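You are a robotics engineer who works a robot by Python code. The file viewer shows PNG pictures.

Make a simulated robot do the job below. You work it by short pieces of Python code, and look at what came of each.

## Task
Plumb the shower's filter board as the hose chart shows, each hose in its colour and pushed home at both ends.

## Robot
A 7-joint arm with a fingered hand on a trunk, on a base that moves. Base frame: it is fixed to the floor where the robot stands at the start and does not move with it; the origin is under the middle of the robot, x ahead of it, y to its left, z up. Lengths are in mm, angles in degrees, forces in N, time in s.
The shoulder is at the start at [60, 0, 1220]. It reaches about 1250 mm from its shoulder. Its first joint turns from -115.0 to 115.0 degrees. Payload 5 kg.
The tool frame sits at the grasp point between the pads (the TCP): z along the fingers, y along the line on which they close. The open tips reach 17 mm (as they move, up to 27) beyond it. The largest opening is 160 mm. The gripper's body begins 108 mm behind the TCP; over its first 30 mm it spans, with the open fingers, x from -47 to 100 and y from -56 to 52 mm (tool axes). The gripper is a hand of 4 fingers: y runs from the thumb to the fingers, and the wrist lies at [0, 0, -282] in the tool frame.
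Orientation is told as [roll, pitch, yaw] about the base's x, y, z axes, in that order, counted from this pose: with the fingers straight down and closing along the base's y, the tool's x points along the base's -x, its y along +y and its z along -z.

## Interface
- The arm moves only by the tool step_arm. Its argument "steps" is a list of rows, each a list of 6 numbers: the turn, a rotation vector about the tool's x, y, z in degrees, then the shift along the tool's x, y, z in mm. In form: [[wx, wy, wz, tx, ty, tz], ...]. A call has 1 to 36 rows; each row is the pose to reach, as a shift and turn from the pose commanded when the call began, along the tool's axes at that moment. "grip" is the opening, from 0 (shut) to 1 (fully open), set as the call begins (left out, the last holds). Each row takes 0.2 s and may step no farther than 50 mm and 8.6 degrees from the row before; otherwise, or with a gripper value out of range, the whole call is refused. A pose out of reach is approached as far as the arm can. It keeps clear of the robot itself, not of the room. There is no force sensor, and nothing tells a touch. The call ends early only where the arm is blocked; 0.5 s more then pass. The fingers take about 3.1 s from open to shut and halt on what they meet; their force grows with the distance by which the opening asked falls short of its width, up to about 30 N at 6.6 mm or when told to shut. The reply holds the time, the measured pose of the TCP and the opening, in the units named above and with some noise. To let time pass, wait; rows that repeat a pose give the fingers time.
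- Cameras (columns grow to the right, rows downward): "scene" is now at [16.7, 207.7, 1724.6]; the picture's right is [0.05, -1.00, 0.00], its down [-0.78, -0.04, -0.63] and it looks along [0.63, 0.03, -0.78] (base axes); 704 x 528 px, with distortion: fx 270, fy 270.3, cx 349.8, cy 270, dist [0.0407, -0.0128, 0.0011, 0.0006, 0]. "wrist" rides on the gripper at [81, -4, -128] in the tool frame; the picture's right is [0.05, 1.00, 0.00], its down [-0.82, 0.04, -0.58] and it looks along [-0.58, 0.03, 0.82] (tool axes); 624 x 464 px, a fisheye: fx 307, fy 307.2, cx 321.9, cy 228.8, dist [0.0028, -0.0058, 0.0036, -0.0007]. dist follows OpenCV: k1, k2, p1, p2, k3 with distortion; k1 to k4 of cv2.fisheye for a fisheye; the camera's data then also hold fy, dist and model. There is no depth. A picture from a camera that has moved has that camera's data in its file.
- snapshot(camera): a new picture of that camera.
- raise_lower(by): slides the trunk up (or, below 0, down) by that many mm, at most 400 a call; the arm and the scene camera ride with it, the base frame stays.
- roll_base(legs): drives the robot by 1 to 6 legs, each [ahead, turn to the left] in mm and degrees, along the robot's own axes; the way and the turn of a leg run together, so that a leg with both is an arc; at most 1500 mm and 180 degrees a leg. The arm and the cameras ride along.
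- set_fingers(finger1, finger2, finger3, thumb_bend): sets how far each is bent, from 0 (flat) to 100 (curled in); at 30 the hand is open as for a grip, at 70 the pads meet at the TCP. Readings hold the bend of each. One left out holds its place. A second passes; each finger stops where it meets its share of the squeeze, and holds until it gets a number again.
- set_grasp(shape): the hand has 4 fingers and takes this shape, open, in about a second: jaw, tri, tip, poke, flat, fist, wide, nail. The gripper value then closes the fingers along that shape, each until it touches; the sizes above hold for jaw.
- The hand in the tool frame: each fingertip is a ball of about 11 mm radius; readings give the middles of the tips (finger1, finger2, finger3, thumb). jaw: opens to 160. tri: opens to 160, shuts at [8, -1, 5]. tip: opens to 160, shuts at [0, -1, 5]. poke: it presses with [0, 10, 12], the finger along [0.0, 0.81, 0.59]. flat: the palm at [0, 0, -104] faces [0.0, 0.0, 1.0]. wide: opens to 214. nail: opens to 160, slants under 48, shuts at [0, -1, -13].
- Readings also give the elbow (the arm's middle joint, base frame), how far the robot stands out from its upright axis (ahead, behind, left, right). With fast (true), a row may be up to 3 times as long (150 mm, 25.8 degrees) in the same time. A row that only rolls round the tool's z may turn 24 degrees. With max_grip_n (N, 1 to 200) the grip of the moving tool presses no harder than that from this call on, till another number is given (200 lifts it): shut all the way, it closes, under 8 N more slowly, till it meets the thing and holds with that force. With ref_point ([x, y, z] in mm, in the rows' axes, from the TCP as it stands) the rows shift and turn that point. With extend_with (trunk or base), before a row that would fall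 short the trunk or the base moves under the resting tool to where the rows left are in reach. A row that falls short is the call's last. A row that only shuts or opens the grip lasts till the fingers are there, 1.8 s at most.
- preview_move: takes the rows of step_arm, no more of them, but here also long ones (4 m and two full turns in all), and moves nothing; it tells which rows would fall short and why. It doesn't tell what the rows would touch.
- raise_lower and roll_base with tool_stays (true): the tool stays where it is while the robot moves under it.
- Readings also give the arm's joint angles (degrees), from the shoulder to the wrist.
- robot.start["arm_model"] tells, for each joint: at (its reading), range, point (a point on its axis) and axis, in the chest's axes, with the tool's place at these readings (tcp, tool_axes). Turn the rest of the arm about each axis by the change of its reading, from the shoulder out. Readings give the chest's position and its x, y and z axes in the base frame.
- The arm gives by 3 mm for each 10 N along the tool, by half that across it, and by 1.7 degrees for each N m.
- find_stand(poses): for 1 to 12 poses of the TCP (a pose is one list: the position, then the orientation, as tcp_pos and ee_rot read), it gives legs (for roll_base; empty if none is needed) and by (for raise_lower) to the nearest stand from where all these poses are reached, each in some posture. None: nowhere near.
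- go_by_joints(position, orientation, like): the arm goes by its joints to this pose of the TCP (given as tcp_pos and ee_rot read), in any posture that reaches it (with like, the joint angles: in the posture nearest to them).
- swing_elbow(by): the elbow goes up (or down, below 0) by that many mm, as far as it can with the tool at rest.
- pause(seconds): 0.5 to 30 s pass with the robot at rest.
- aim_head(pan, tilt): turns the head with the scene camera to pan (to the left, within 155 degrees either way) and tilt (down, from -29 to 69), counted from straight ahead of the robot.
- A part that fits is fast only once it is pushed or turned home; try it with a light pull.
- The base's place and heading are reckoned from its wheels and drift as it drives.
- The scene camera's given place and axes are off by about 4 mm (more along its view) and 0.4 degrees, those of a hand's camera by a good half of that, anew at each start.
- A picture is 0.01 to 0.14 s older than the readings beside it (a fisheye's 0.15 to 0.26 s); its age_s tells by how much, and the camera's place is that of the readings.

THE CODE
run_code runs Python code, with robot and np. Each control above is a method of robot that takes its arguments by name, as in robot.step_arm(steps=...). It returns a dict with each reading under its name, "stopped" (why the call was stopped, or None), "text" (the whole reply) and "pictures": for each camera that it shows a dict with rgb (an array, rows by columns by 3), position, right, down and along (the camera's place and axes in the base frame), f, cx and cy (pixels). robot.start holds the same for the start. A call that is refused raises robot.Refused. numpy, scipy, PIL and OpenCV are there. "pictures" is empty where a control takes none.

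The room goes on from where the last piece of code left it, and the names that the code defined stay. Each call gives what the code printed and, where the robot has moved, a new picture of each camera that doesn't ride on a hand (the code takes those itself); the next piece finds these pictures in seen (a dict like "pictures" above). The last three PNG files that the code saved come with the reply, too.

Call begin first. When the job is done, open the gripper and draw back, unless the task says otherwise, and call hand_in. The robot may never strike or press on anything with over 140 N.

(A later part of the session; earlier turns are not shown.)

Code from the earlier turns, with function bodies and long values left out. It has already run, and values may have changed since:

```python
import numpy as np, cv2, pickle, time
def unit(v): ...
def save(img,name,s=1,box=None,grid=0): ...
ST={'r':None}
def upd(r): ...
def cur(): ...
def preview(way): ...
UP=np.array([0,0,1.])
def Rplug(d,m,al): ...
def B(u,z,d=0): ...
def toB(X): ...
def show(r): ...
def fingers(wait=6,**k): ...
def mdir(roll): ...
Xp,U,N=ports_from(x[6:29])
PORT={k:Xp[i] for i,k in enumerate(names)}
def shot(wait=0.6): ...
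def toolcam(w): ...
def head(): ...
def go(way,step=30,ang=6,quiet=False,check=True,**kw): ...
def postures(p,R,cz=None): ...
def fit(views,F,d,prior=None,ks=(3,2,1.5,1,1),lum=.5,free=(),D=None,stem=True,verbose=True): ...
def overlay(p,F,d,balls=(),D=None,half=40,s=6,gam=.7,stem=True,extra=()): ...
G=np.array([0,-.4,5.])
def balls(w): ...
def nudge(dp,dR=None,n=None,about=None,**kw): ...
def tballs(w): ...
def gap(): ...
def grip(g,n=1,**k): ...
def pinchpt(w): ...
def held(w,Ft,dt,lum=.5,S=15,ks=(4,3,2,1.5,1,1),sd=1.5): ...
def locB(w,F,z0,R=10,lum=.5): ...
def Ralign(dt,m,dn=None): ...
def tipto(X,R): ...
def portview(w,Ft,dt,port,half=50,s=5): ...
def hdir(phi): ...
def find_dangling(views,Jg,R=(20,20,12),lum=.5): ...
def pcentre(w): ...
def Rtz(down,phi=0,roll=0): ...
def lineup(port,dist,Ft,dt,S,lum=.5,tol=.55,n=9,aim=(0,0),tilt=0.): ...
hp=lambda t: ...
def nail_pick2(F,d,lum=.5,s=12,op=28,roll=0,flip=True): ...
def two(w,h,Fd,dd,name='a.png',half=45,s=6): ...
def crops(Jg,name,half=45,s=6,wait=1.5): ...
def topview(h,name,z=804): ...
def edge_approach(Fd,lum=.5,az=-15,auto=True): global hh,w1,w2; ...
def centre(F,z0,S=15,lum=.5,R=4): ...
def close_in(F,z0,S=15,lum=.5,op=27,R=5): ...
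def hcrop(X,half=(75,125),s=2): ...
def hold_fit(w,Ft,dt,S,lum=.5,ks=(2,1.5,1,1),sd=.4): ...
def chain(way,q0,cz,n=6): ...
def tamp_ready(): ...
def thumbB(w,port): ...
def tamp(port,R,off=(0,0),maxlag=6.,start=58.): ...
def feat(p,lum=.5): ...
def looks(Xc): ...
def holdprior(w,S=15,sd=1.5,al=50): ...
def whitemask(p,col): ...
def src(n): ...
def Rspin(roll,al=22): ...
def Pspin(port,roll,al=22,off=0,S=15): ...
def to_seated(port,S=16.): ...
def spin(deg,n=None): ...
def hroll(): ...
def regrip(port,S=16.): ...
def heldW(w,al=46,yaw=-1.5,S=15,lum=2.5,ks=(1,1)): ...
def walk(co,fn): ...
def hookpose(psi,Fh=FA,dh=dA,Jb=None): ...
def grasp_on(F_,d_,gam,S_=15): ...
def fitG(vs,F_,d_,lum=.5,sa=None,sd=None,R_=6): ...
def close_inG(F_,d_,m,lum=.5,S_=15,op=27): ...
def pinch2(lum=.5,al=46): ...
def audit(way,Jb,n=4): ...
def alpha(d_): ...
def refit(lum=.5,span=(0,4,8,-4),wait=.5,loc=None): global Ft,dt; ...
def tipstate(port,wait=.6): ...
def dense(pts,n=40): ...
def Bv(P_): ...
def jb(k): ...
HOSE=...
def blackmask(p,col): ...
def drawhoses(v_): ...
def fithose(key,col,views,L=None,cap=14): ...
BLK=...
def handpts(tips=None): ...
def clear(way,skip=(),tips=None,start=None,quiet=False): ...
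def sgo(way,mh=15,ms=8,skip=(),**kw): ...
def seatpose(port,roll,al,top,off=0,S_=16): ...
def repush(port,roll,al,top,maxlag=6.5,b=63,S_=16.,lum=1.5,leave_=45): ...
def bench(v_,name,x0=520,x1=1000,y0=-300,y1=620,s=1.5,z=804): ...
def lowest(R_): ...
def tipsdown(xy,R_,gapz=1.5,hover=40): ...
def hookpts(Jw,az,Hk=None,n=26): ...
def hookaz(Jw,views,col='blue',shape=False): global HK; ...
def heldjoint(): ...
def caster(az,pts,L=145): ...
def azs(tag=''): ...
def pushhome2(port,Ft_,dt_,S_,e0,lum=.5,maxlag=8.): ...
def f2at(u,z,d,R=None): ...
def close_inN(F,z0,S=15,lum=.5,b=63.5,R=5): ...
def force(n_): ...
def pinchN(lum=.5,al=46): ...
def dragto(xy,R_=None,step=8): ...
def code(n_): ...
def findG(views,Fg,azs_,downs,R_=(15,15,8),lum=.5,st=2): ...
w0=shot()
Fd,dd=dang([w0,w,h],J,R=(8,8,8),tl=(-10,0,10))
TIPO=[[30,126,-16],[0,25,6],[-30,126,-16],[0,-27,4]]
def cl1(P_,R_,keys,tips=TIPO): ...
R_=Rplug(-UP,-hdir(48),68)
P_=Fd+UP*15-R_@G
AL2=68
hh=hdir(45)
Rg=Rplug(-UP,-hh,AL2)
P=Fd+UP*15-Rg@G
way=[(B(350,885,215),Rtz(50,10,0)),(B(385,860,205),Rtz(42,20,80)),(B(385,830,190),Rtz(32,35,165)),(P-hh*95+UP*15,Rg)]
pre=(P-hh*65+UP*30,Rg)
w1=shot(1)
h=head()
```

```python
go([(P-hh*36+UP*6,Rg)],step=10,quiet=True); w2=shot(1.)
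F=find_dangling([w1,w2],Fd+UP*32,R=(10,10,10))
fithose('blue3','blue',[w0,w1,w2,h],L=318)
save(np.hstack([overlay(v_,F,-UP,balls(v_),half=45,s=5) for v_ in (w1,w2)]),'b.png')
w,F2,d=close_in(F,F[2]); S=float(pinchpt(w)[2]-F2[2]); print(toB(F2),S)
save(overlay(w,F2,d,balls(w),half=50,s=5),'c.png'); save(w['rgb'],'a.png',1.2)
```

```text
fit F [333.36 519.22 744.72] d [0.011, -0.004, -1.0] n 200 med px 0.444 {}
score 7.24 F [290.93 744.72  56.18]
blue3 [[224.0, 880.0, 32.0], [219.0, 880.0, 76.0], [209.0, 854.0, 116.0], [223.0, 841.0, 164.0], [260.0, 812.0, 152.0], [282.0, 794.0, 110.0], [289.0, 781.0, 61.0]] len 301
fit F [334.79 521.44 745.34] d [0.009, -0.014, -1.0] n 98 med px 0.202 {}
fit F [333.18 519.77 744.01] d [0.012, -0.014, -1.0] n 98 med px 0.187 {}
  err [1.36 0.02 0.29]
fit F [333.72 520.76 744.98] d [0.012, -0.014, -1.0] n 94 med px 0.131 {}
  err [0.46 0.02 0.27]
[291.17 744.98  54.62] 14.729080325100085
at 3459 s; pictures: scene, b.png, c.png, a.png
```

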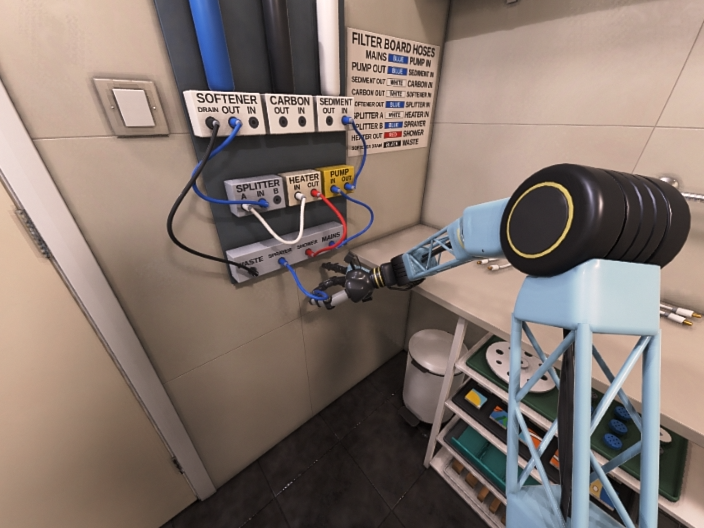

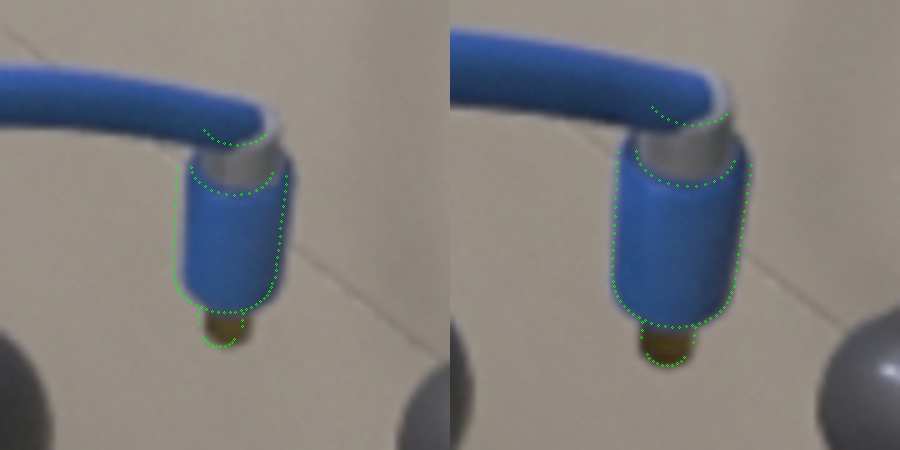

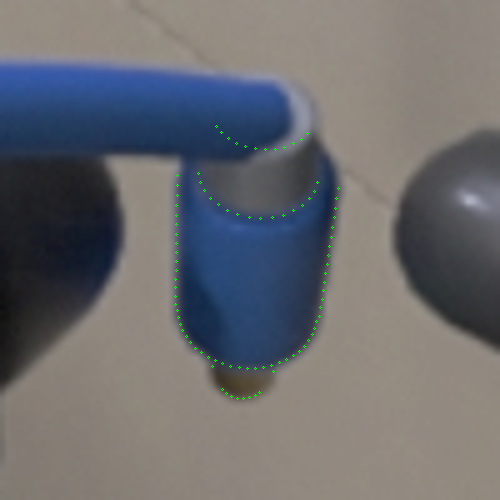

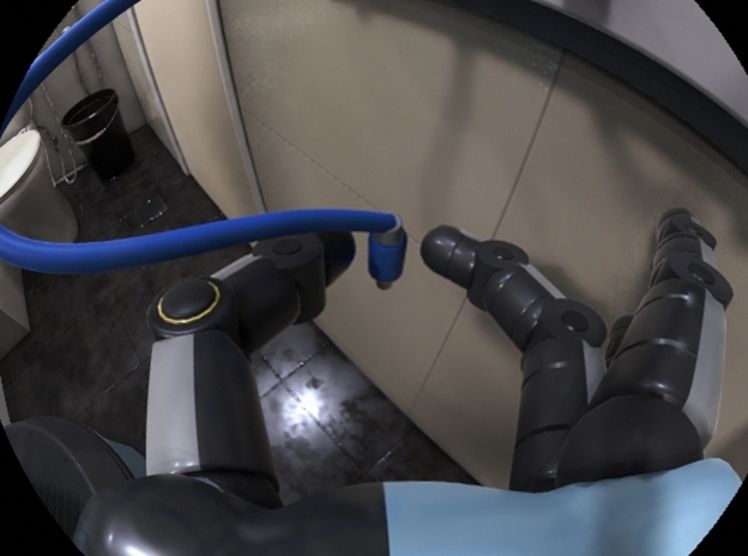

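```python
es=[]
for k in range(3):
    w=shot(.5); F3,d3,_=fit([(w,balls(w))],F2,-UP,prior=lambda F_,d_:d_[:2]*150,ks=(2,1,1),lum=.5,verbose=False); e=F3+UP*15-pinchpt(w); es.append([e@hh,e@np.cross(hh,UP),e[2]])
print(np.round(es,2)); em=np.mean(es,0)
if abs(em[0])>.9: nudge(hh*em[0]*.5+UP*em[2]*.5)
w,Ft,dt=pinch2(.5,al=68); save(w['rgb'],'a.png',1.2); save(overlay(toolcam(w),Ft,dt,tballs(w),half=45,s=5),'c.png')
```

```text
[[ 0.33  0.01  0.47]
 [ 0.32 -0.01  0.45]
 [ 0.33  0.01  0.44]]
tip 11.5 [27.0, 68.0, 27.0, 67.0] [[29.2, 95.1, 4.0], [-0.2, 13.9, 6.2], [-30.8, 95.0, 4.5], [0.4, -17.4, 2.2]]
fit F [-13.36   0.02   9.24] d [-0.94, -0.017, 0.34] n 66 med px 0.125 {}
   alpha 70.1 yaw -1.0 s -14.3 off [-0.    0.71  0.02] gap 31.6 tip [-26.52  -0.22  14.  ]
at 3465 s; pictures: scene, a.png, c.png
```

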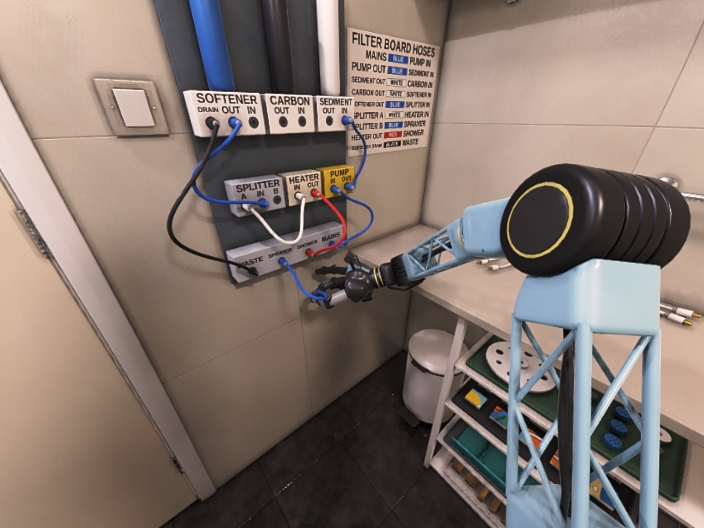

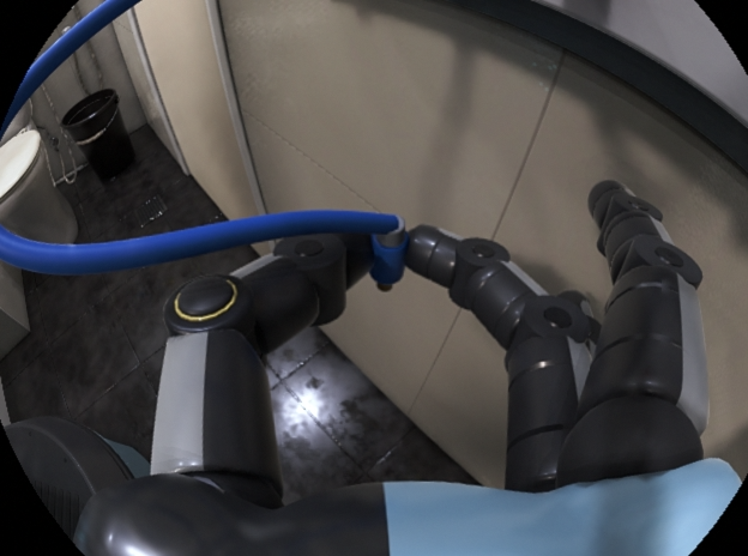

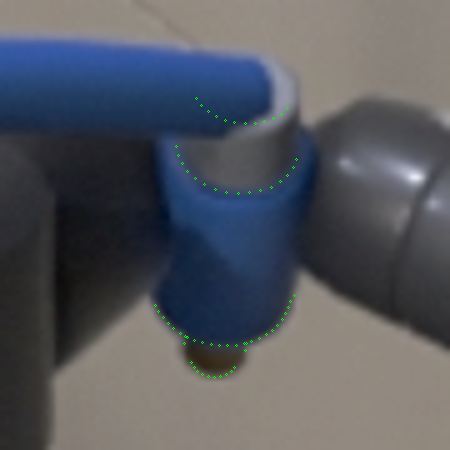

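```python
go([(B(300,762,110),Rg)],step=8,quiet=True)
fingers(finger1=45); 
for k in range(4): fingers(finger3=100)
w=refit(); show(ST['r'])
port='SPL_B'; roll=16
def dalpha(a): a=np.radians(a); return unit([-np.sin(a),dt[1],np.cos(a)])
Ri=Ralign(dalpha(62),mdir(roll)); tipt=Ft+14*dt
way=[(B(312,790,170),Rtz(22,48,150)),(B(318,870,185),Rtz(25,50,95)),(B(295,965,172),Rtz(45,35,48)),(B(258,1030,125),Ri),(tipto(PORT[port]-N*40,Ri),Ri)]
clear(way,skip=['blue3']); print(preview(way)[:250]); save(w['rgb'],'a.png',1.2)
```

```text
t 3476.5 alpha 71.2 yaw -7.0 nose up -82.4 s 14.6 gap 32.6 [4.9, 4.7, 4.7, 4.7]
fingers 64.7 [45.0, 65.0, 72.0, 68.0] [[29.8, 60.7, 6.2], [0.0, 19.2, 7.5], [-29.7, 5.4, 4.4], [0.0, -12.9, 2.1]]
  leg 0 (52, 'f1', 'red', [337.0, 855.0, 119.0]) (22, 'palm', 'bench', [475.0, 863.0, 288.0])
  leg 1 (33, 'f1', 'red', [318.0, 894.0, 137.0]) (42, 'palm', 'bench', [472.0, 884.0, 314.0])
  leg 2 (27, 'f3', 'red', [314.0, 937.0, 150.0]) (126, 'palm', 'bench', [417.0, 948.0, 270.0])
  leg 3 (39, 'thumb', 'red', [315.0, 985.0, 164.0]) (86, 'f3', 'mid', [252.0, 1042.0, 98.0])
  leg 4 (21, 'f3', 'plug SPL_IN', [225.0, 1070.0, 48.0]) (31, 'f3', 'mid', [233.0, 1061.0, 43.0])
every row is in reach
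fingertips at the last pose, as now bent (base frame): [[218.0, 484.0, 1042.0], [259.0, 513.0, 1046.0], [275.0, 538.0, 1061.0], [292.0, 512.0, 1044.0]]
at 3477 s; pictures: scene, a.png
```

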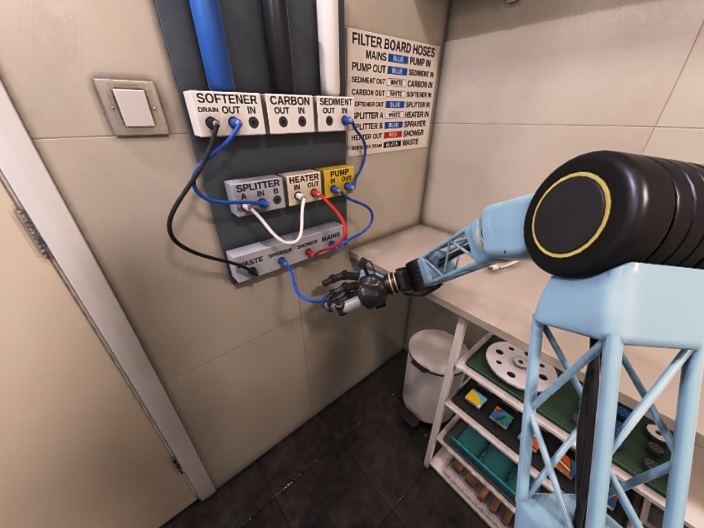

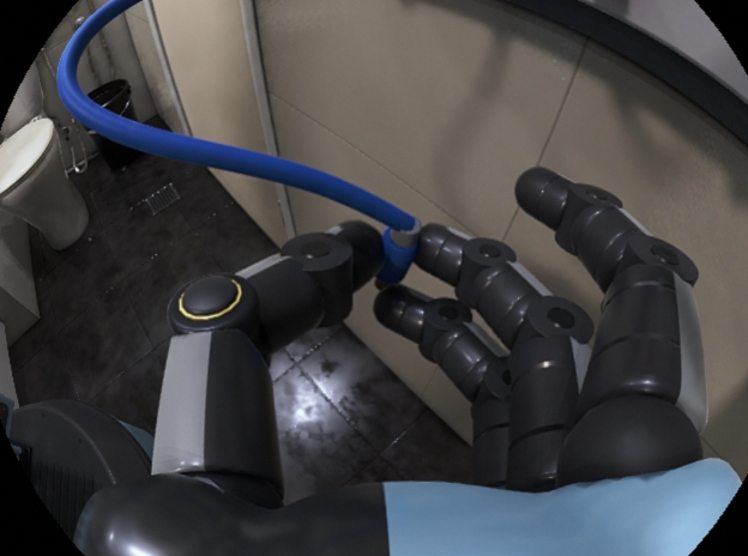

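```python
fingers(finger3=45); w=refit(wait=1); show(ST['r']); Ft,dt=held(w,Ft,dt,.5,S,ks=(2,1.5,1,1),sd=.8)
save(overlay(toolcam(w),Ft,dt,tballs(w),half=45,s=5),'c.png'); save(w['rgb'],'a.png',1.2)
```

```text
t 3479.7 alpha 71.0 yaw -10.4 nose up -79.2 s 14.5 gap 34.2 [5.9, 5.9, 5.9, 5.9]
fingers 60.5 [45.0, 63.0, 54.0, 69.0] [[29.8, 60.7, 6.2], [0.1, 23.3, 9.1], [-30.1, 40.7, 9.6], [0.1, -9.6, -0.1]]
fit F [-13.61   5.58   9.53] d [-0.93, -0.181, 0.321] n 69 med px 0.168 {}
   alpha 71.0 yaw -10.4 s -14.7 off [-0.03  0.01 -0.07] gap 34.2 tip [-26.63   3.05  14.02]
at 3480 s; pictures: scene, c.png, a.png
```

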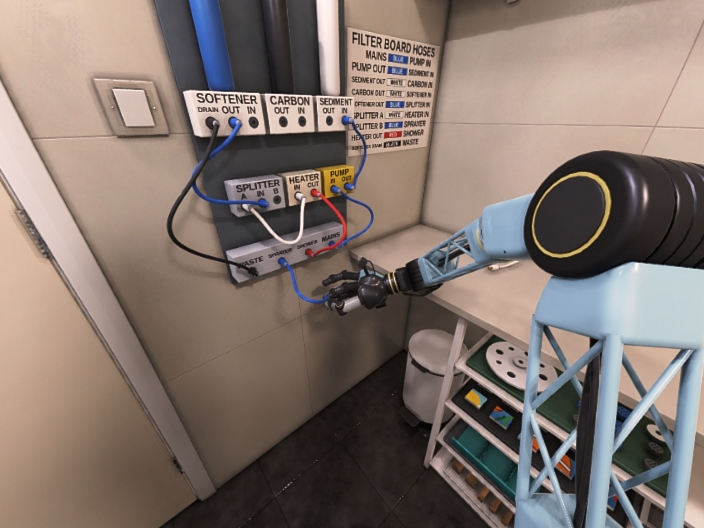

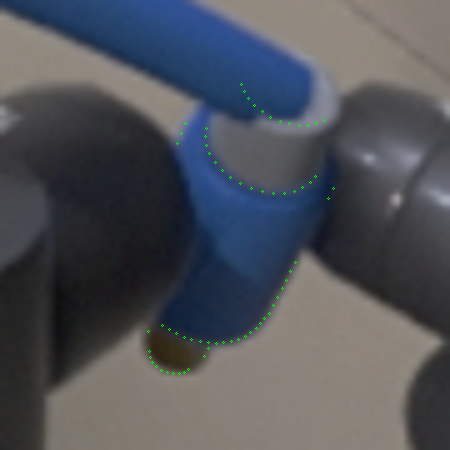

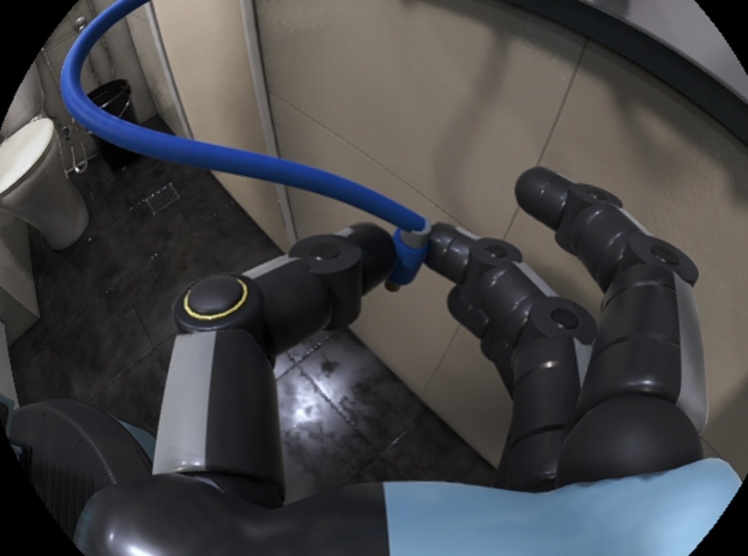

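```python
grip(0,3,max_grip_n=30); upd(robot.pause(seconds=1.5)); show(ST['r'])
if gap()>27:
    w=refit(wait=.5); Ft,dt=held(w,Ft,dt,.5,S,ks=(2,1.5,1,1),sd=.8)
    save(overlay(toolcam(w),Ft,dt,tballs(w),half=45,s=5),'c.png')
w=shot(); save(w['rgb'],'a.png',1.2)
```

```text
tip 9.7 [25.0, 65.0, 26.0, 69.0] [[30.5, 96.5, 4.6], [-0.1, 21.0, 8.2], [-30.1, 94.6, 5.3], [-0.5, -11.4, 1.2]]
t 3482.7 alpha 70.3 yaw -7.3 nose up -82.4 s 14.2 gap 33.1 [5.8, 5.8, 5.8, 5.8]
fit F [-13.38   4.11   9.59] d [-0.934, -0.127, 0.334] n 68 med px 0.143 {}
   alpha 70.3 yaw -7.3 s -14.0 off [ 0.   -0.26 -0.09] gap 33.1 tip [-26.46   2.34  14.27]
at 3483 s; pictures: scene, c.png, a.png
```

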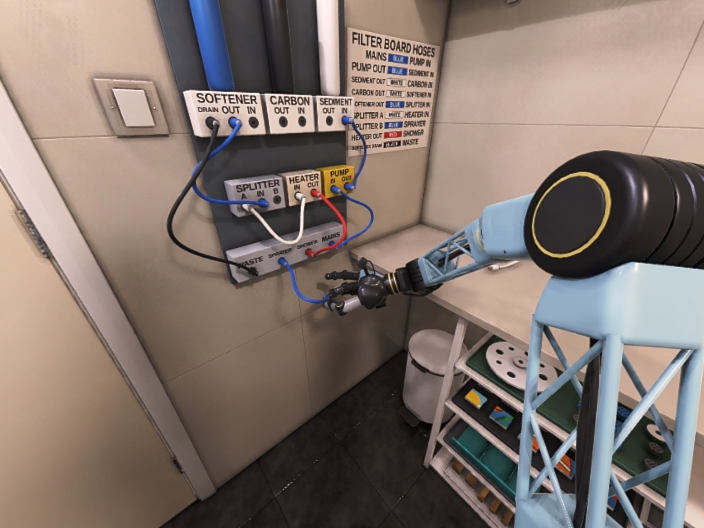

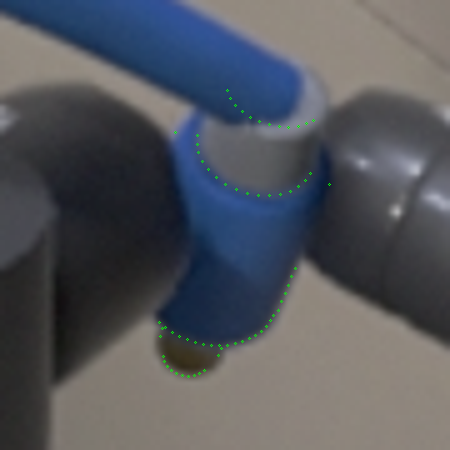

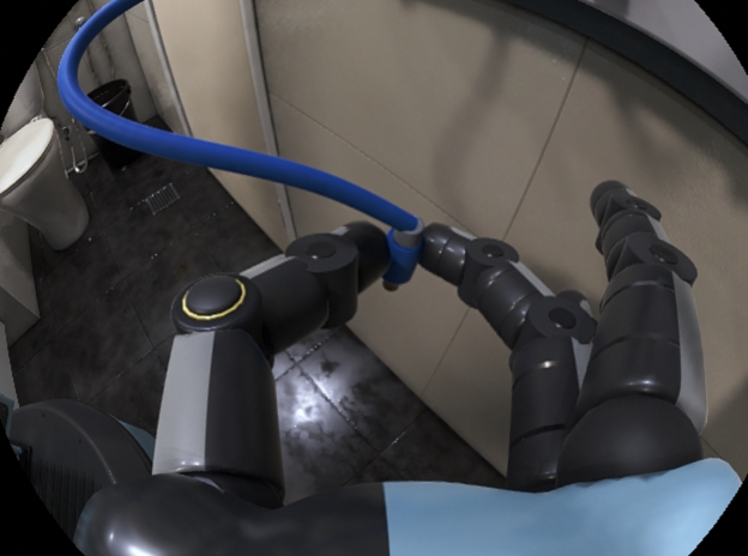

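```python
Prest=F2+UP*S
p_,R_=cur(); pc=p_+R_@pcentre(w); nudge(Prest-pc,n=8); grip(27/160,3,max_grip_n=200); upd(robot.pause(seconds=2)); show(ST['r'])
w=shot(1); F,d=locB(w,F2,F2[2],R=8); print(toB(F))
AL2=62; Rg=Rplug(-UP,-hh,AL2); P=F+UP*15-Rg@G
clear([(P,Rg)],skip=['blue3']); go([(P-hh*3,Rg)],step=5,ang=2,quiet=True)
w,F2b,d=centre(F,F2[2],15,.5,5); print(toB(F2b))
save(overlay(w,F2b,d,balls(w),half=50,s=5),'c.png'); save(w['rgb'],'a.png',1.2)
```

```text
tip 27.5 [1.0, 63.0, 1.0, 63.0] [[31.0, 125.6, -14.9], [-0.2, 23.3, 5.9], [-29.7, 125.0, -14.9], [-0.7, -25.5, 4.0]]
fit F [334.19 520.05 742.26] d [0.006, -0.011, -1.0] n 88 med px 0.171 {}
[291.69 742.26  55.29]
  leg 0 (12, 'cam', 'red', [350.0, 895.0, 118.0]) (16, 'f1', 'wall', [383.0, 794.0, -32.0])
fit F [333.12 520.8  741.64] d [0.012, -0.012, -1.0] n 92 med px 0.157 {}
  err [ 3.03 -1.57 -0.12]
fit F [333.76 520.31 742.25] d [0.01, -0.014, -1.0] n 92 med px 0.167 {}
  err [ 0.17 -0.07  0.41]
[291.25 742.25  55.06]
at 3494 s; pictures: scene, c.png, a.png
```

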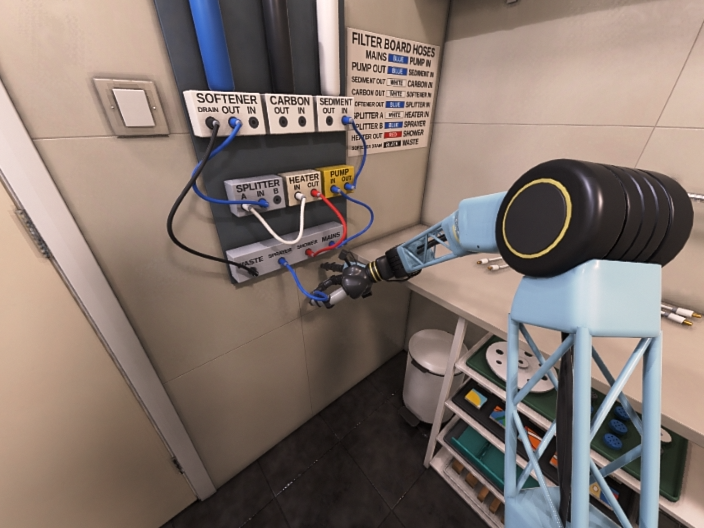

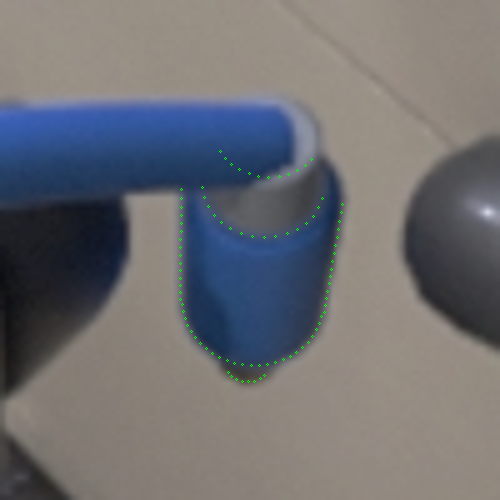

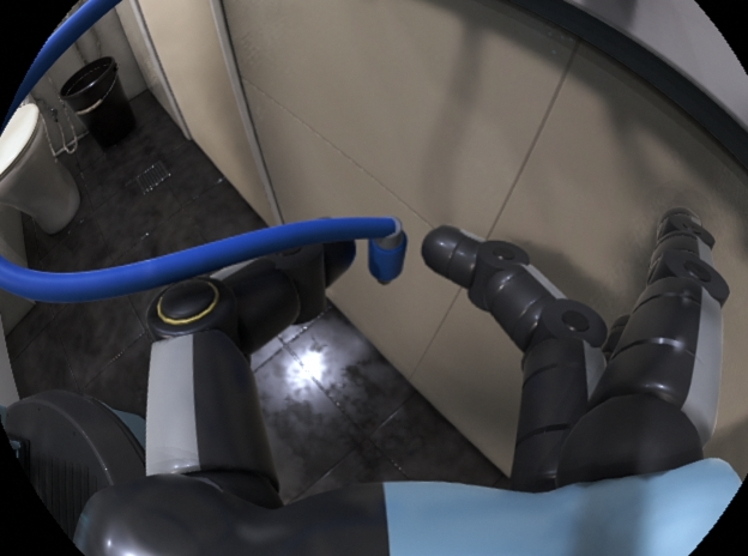

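```python
def freeerr(F_,n=3,lum=.5):
    es=[]
    for k in range(n):
        w_=shot(.5); F3,d3,_=fit([(w_,balls(w_))],F_,-UP,prior=lambda F4,d_:d_[:2]*150,ks=(2,1,1),lum=lum,verbose=False); e_=F3+UP*15-pinchpt(w_); es.append([e_@hh,e_@np.cross(hh,UP),e_[2]])
    print(np.round(es,2).tolist()); return np.mean(es,0)
em=freeerr(F2b)
if np.abs(em).max()>.9: nudge(hh*em[0]*.7+UP*em[2]*.7); em=freeerr(F2b)
S=15-em[2]; print(S)
w,Ft,dt=pinch2(.5,al=63); save(w['rgb'],'a.png',1.2); save(overlay(toolcam(w),Ft,dt,tballs(w),half=45,s=5),'c.png')
```

```text
[[0.82, -0.02, -0.9], [0.66, -0.01, -0.65], [0.7, -0.01, -0.68]]
15.745601291321728
tip 13.4 [27.0, 68.0, 27.0, 67.0] [[30.1, 95.2, 3.1], [0.1, 15.5, 4.4], [-29.8, 95.4, 4.2], [0.2, -16.7, 2.9]]
fit F [-13.45  -0.59  11.45] d [-0.896, -0.027, 0.444] n 57 med px 0.146 {}
   alpha 63.6 yaw -1.5 s -15.6 off [ 0.42 -0.91  0.8 ] gap 32.2 tip [-25.99  -0.97  17.66]
at 3500 s; pictures: scene, a.png, c.png
```

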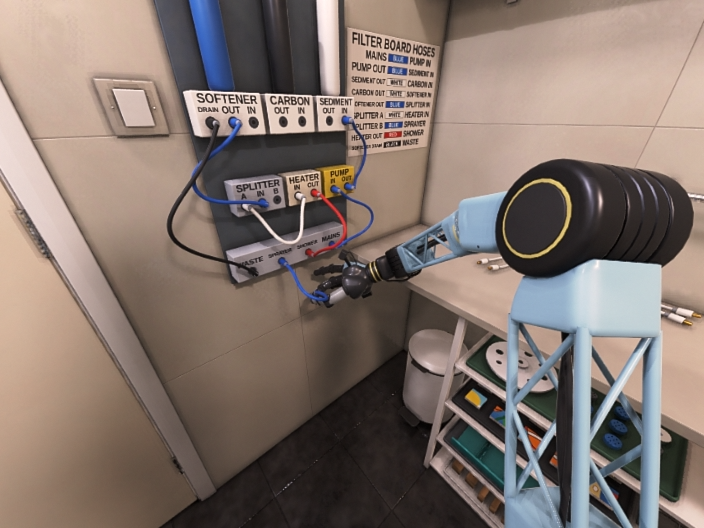

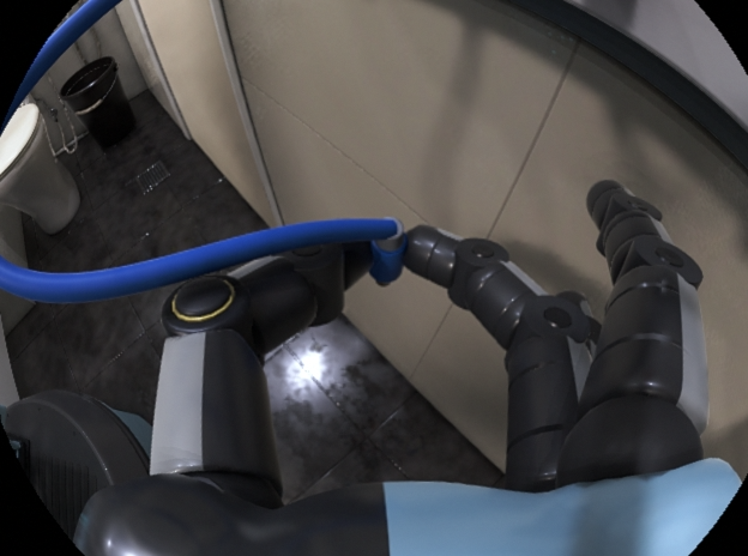

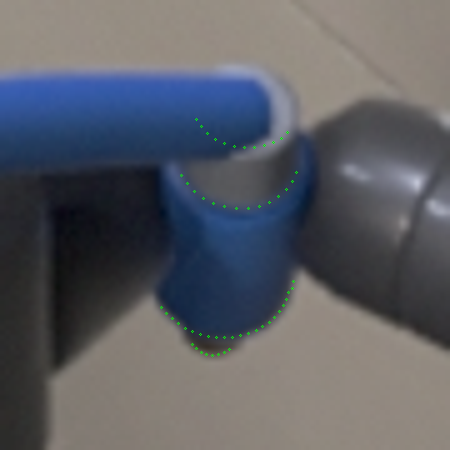

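```python
Ri=Ralign(dt,mdir(roll)); tipt=Ft+14*dt
way=[(B(298,760,115),Rg),(B(305,785,180),Rtz(26,48,150)),(B(310,865,200),Rtz(27,50,95)),(B(288,965,182),Rtz(45,35,48)),(B(255,1030,125),Ri),(tipto(PORT[port]-N*40,Ri),Ri)]
clear(way,skip=['blue3']); print(preview(way)[:100])
ims=[];hs=[]
for wp in way[:3]:
    sgo([wp],skip=['blue3'],step=8,ang=4,mh=10); w=shot(); ims.append(w['rgb']); hs.append(hcrop(B(260,900,120),(70,60),4)); print(gap())
save(np.hstack(ims),'a.png'); save(np.hstack(hs),'b.png')
```

```text
leg 0 (16, 'cam', 'red', [350.0, 895.0, 128.0]) (36, 'f1', 'wall', [350.0, 785.0, -12.0])
  leg 1 (51, 'f1', 'red', [324.0, 850.0, 106.0]) (46, 'palm', 'bench', [458.0, 880.0, 281.0])
  leg 2 (14, 'f3', 'red', [324.0, 916.0, 132.0]) (56, 'palm', 'bench', [454.0, 889.0, 314.0])
  leg 3 (35, 'f3', 'red', [314.0, 959.0, 162.0]) (129, 'palm', 'bench', [408.0, 947.0, 284.0])
  leg 4 (31, 'f3', 'blue2', [165.0, 1064.0, 99.0]) (87, 'f3', 'mid', [165.0, 1064.0, 99.0])
  leg 5 (-7, 'f3', 'blue2', [150.0, 1085.0, 53.0]) (33, 'f3', 'mid', [147.0, 1088.0, 45.0])
every row is in reach
fingertips at the last pose, as now bent (base frame): [[181.0, 489.0, 1061.0]
32.23507406537171
32.23507406537171
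32.23507406537171
at 3509 s; pictures: scene, a.png, b.png
```

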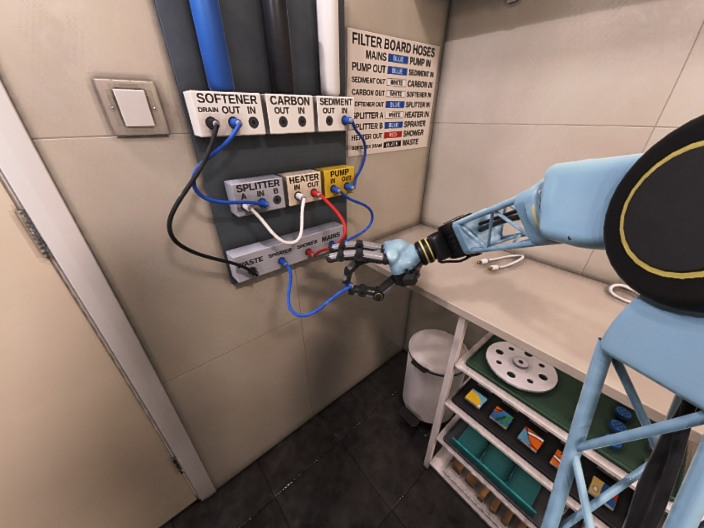

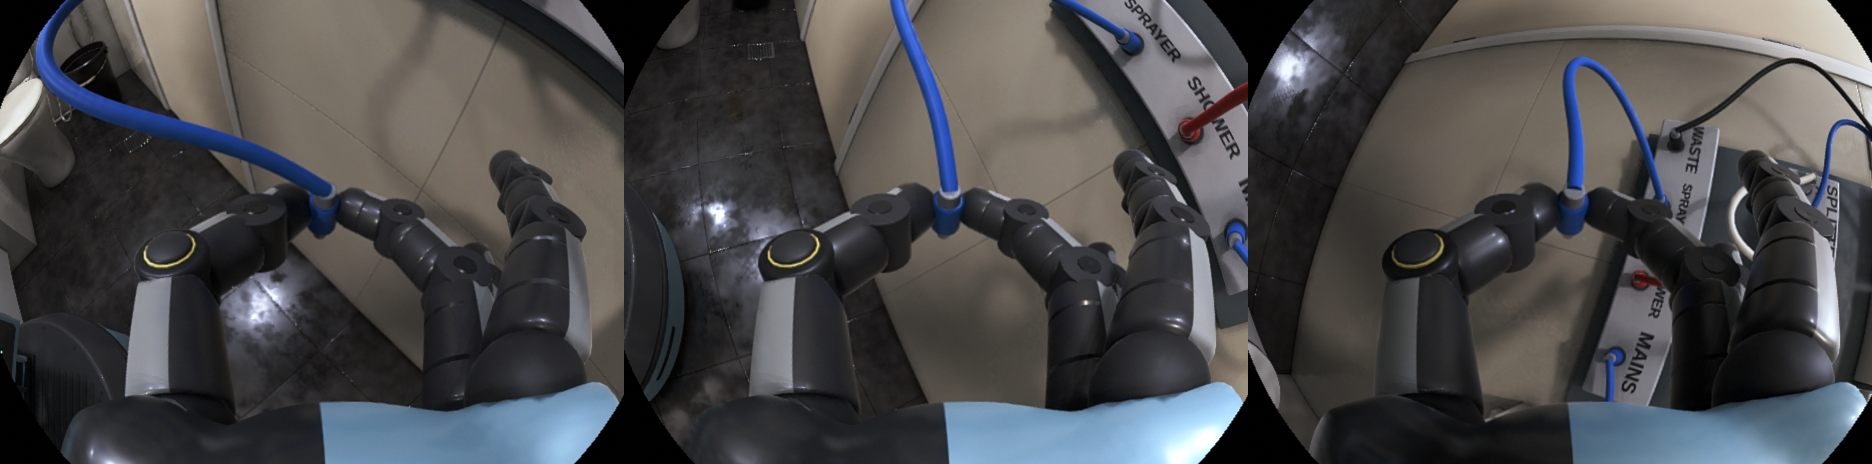

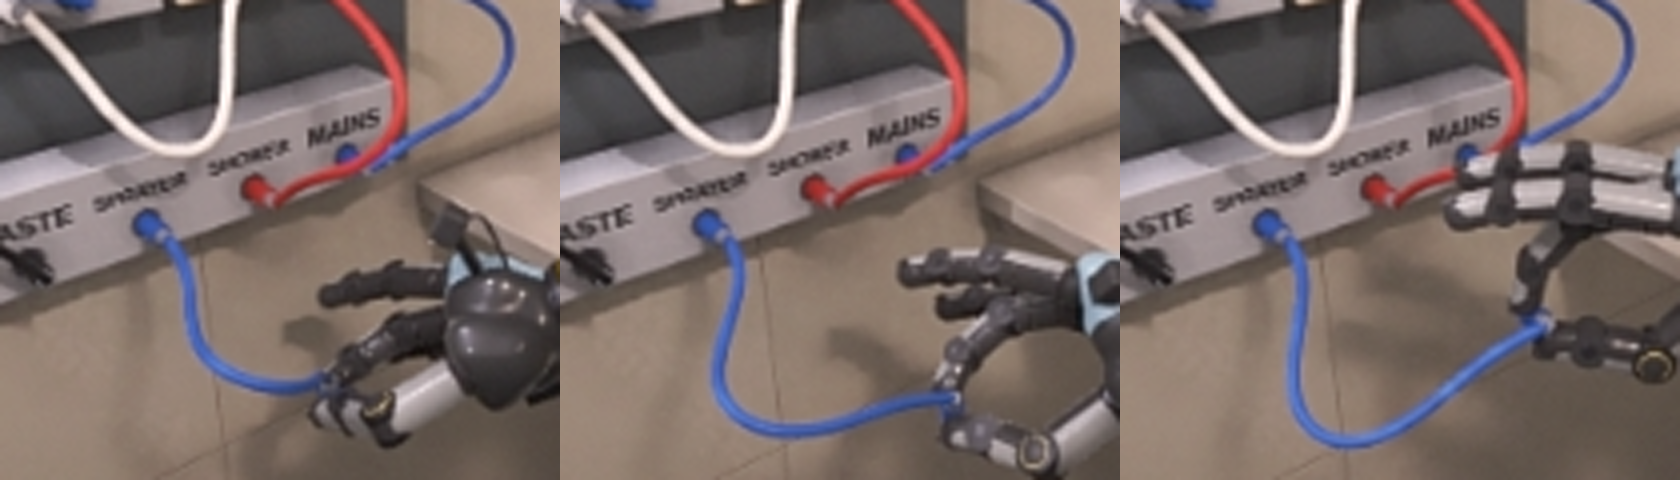

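```python
ims=[];hs=[]
for wp in way[3:5]:
    sgo([wp],skip=['blue3'],step=8,ang=4,mh=10); w=shot(); ims.append(w['rgb']); hs.append(hcrop(B(240,980,120),(70,65),4)); print(gap())
fingers(finger1=0,finger3=0); fingers(finger1=0,finger3=0); w=refit(); show(ST['r']); ims.append(w['rgb'])
HOSE['blue2']=np.array([[166,1220,32],[138,1192,30],[102,1166,24],[68,1140,20],[62,1098,22],[105,1066,26],[152,1062,31],[197,1050,32.]])
for roll in (12,16,20,24):
    R_=Ralign(dt,mdir(roll)); tipt=Ft+14*dt; print(roll,end=''); clear([(tipto(PORT[port]+N*14,R_),R_)],start=(tipto(PORT[port]-N*40,R_),R_),skip=['blue3'])
save(np.hstack(ims),'a.png'); save(np.hstack(hs),'b.png'); print(ST['r']['joint angles'])
```

```text
32.23507406537171
32.23507406537171
t 3520.4 alpha 64.1 yaw -1.1 nose up 0.5 s 15.8 gap 32.2 [5.6, 5.6, 5.6, 5.6]
fingers 132.2 [1.0, 68.0, 0.0, 67.0] [[30.5, 126.0, -16.2], [0.1, 15.5, 4.4], [-30.2, 126.3, -16.4], [0.2, -16.7, 2.9]]
12  leg 0 (1, 'f2', 'plug SPL_IN', [213.0, 1062.0, 20.0]) (-4, 'f3', 'mid', [119.0, 1106.0, -0.0])
16  leg 0 (1, 'thumb', 'plug HEAT_IN', [279.0, 1064.0, 27.0]) (1, 'f3', 'mid', [123.0, 1115.0, -0.0])
20  leg 0 (-1, 'thumb', 'plug HEAT_IN', [280.0, 1061.0, 27.0]) (3, 'thumb', 'mid', [253.0, 1046.0, 16.0])
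24  leg 0 (-3, 'thumb', 'plug HEAT_IN', [281.0, 1058.0, 27.0]) (3, 'thumb', 'mid', [253.0, 1045.0, 16.0])
[11.4, 6.2, 32.4, 80.4, 19.8, 74.3, -109.9]
at 3520 s; pictures: scene, a.png, b.png
```

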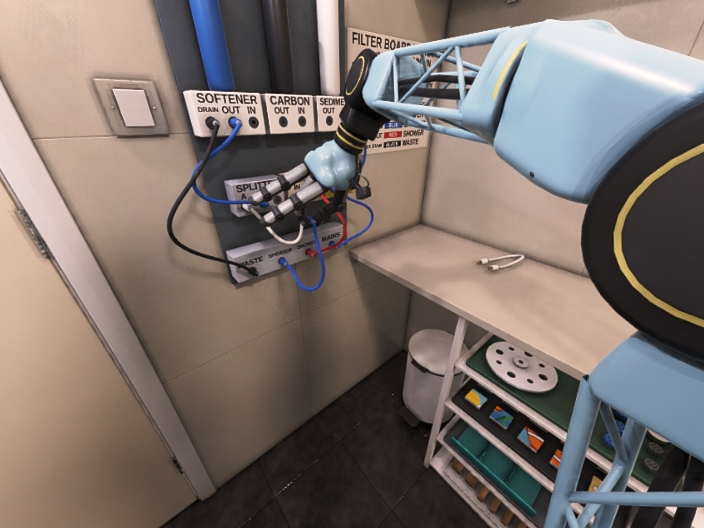

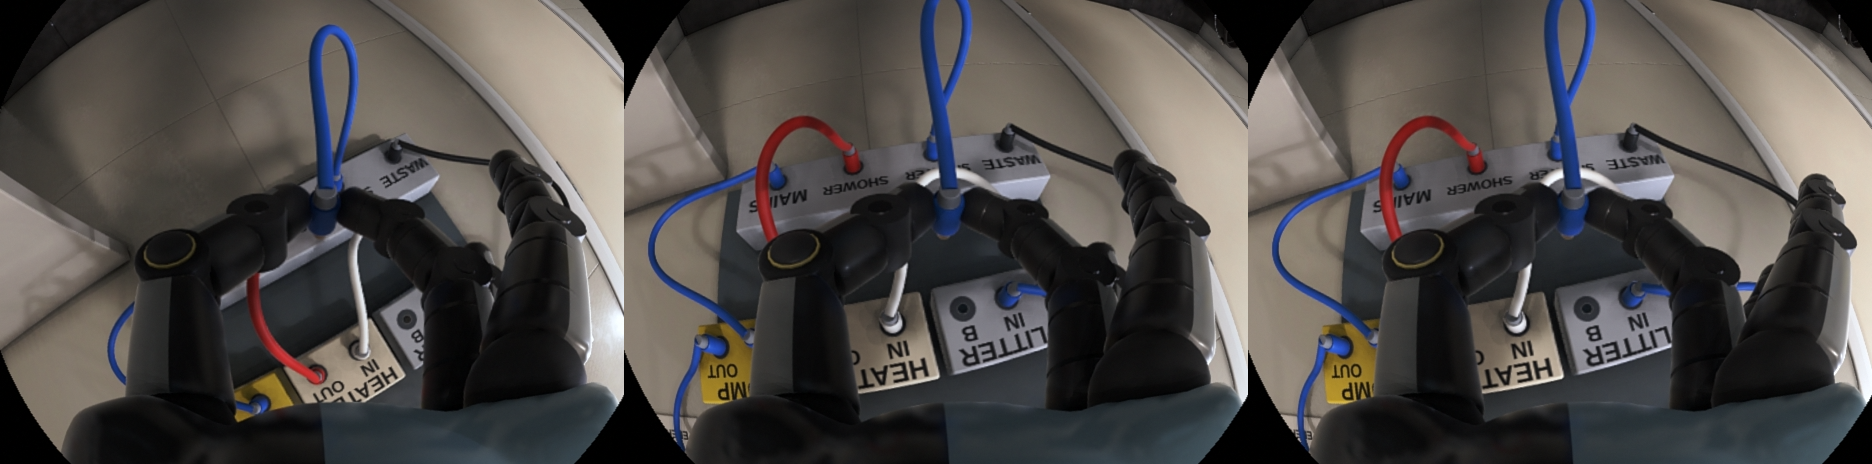

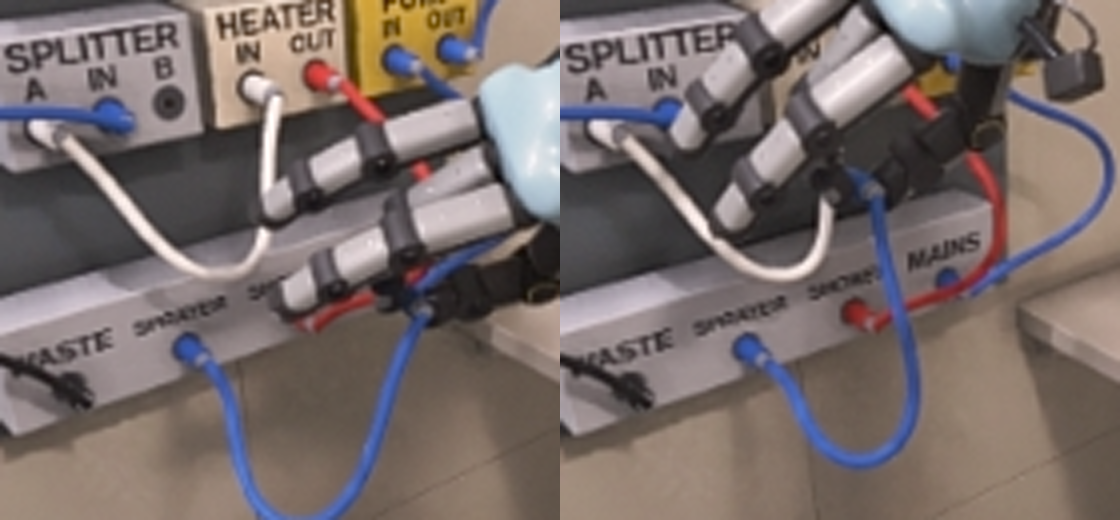

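```python
roll=18; Ri=Ralign(dt,mdir(roll)); tipt=Ft+14*dt
sgo([(tipto(PORT[port]-N*60+UP*4,Ri),Ri),(tipto(PORT[port]-N*20,Ri),Ri)],skip=['blue3'],step=8,ang=4,mh=5)
w,Ft,dt,e=lineup(port,14,Ft,dt,S,tol=1.); im1=portview(w,Ft,dt,port,half=50,s=5)
w,Ft,dt,e=lineup(port,3,Ft,dt,S,aim=(0,.2),tol=.6)
save(np.hstack([im1,portview(w,Ft,dt,port,half=50,s=5)]),'b.png'); save(w['rgb'],'a.png',1.3); save(hcrop(B(220,1060,40),(60,55),6),'c.png')
```

```text
tip [-0.17 -0.52 20.21] ang [ 0.6  -0.08] ports 0.5 gap 32.2
  tip [-0.37  0.43 13.93] ang [0.94 0.23] ports 0.5 gap 32.2
  tip [-0.44  0.39 13.93] ang [0.83 0.13] ports 0.5 gap 32.2
  tip [ 1.07 -0.05  4.38] ang [0.79 0.34] ports 0.5 gap 32.2
  tip [0.24 0.47 3.18] ang [0.9  0.34] ports 0.5 gap 32.2
at 3529 s; pictures: scene, b.png, a.png, c.png
```

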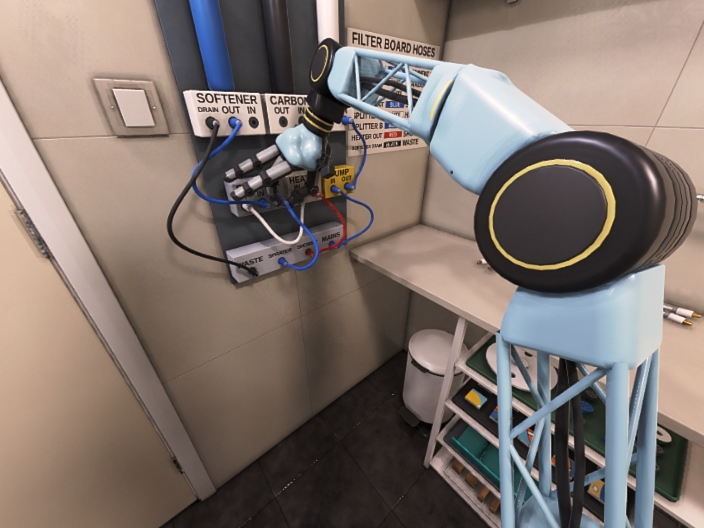

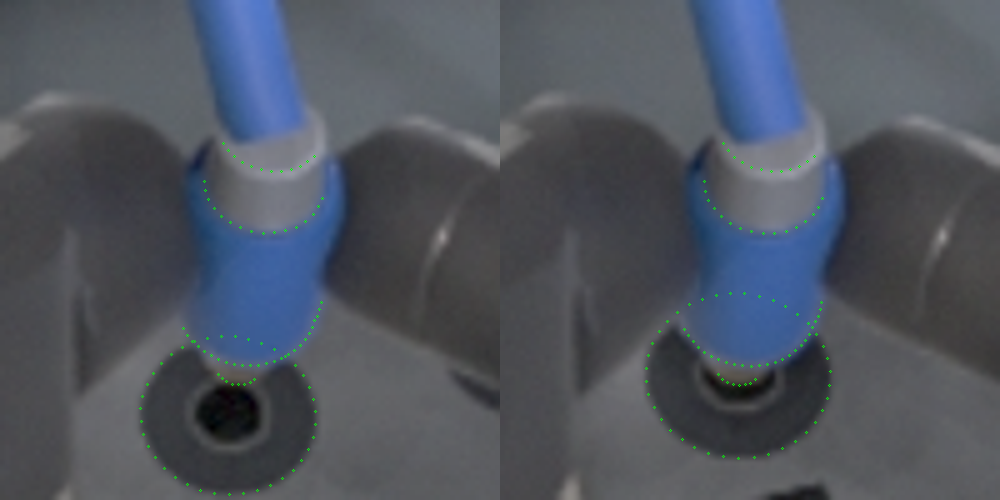

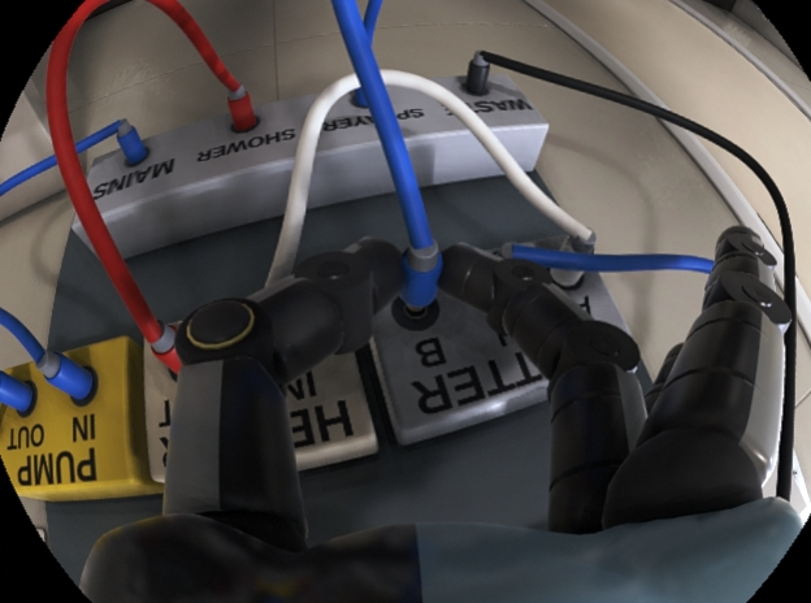

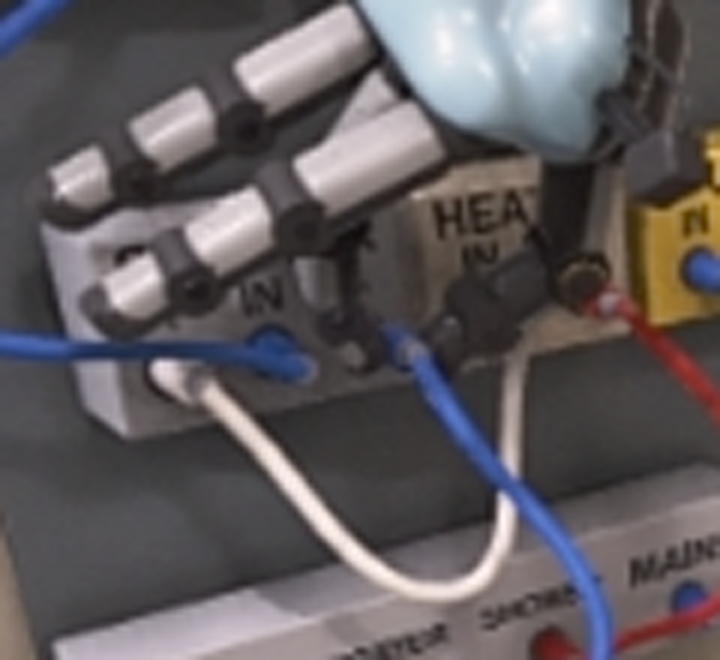

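```python
ok,w,Ft,dt,lag=pushhome2(port,Ft,dt,S,e[2],.5); print(ok,lag); save(w['rgb'],'b.png',1.3); save(hcrop(B(220,1060,40),(60,55),6),'c.png')
```

```text
cmd 3.0 lag -1.3 hand [-0.12  0.57 -1.08] seen [-0.11  0.58 -1.  ] ang [1.01 0.31] gap 32.2 np None
  cmd 6.0 lag -0.5 hand [-0.31  1.47 -3.35] seen [-0.25  1.91 -3.4 ] ang [1.14 1.27] gap 32.2 np None
  cmd 9.0 lag 0.3 hand [-0.24  1.79 -5.5 ] seen [-0.41  1.56 -5.45] ang [ 0.79 -0.11] gap 32.2 np None
  cmd 12.0 lag 0.4 hand [-0.04  0.4  -8.41] seen [ 0.26  0.59 -8.38] ang [1.62 0.61] gap 32.2 np None
  cmd 14.2 lag 1.5 hand [ 0.01  2.3  -9.55] seen [-0.1   2.16 -9.5 ] ang [0.86 0.08] gap 32.2 np None
  cmd 16.4 lag 2.9 hand [  0.6    1.28 -10.28] seen [  0.53   1.02 -10.22] ang [0.99 0.02] gap 32.2 np None
  cmd 18.6 lag 4.0 hand [  0.2    1.92 -11.44] seen [ -0.03   1.67 -11.39] ang [0.78 0.08] gap 32.2 np None
  cmd 20.8 lag 3.9 hand [  0.04   1.44 -13.75] seen [ -0.17   1.31 -13.75] ang [0.77 0.35] gap 32.2 np None
  cmd 23.0 lag 4.3 hand [  0.58   1.41 -15.51] seen [  0.29   0.94 -15.51] ang [ 0.79 -0.08] gap 32.2 np None
  cmd 25.2 lag 7.4 hand [  0.25   1.77 -14.63] seen [ -0.08   0.91 -14.59] ang [ 0.79 -0.46] gap 32.2 np None
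  cmd 27.4 lag 8.4 hand [  0.77   1.74 -15.85] seen [  0.16   0.7  -15.75] ang [ 0.47 -0.42] gap 32.2 np None
  cmd 17.2 lag -1.0 hand [  0.54   0.63 -15.09] seen [  0.75   0.99 -15.14] ang [1.53 1.24] gap 32.2 np None
  pull test: fast 0.76
  cmd 24.3 lag 4.4 hand [  1.08   1.67 -16.69] seen [  0.79   1.42 -16.65] ang [0.92 0.74] gap 32.2 np None
True 4.39642627130366
at 3544 s; pictures: scene, a.png, b.png, c.png
```

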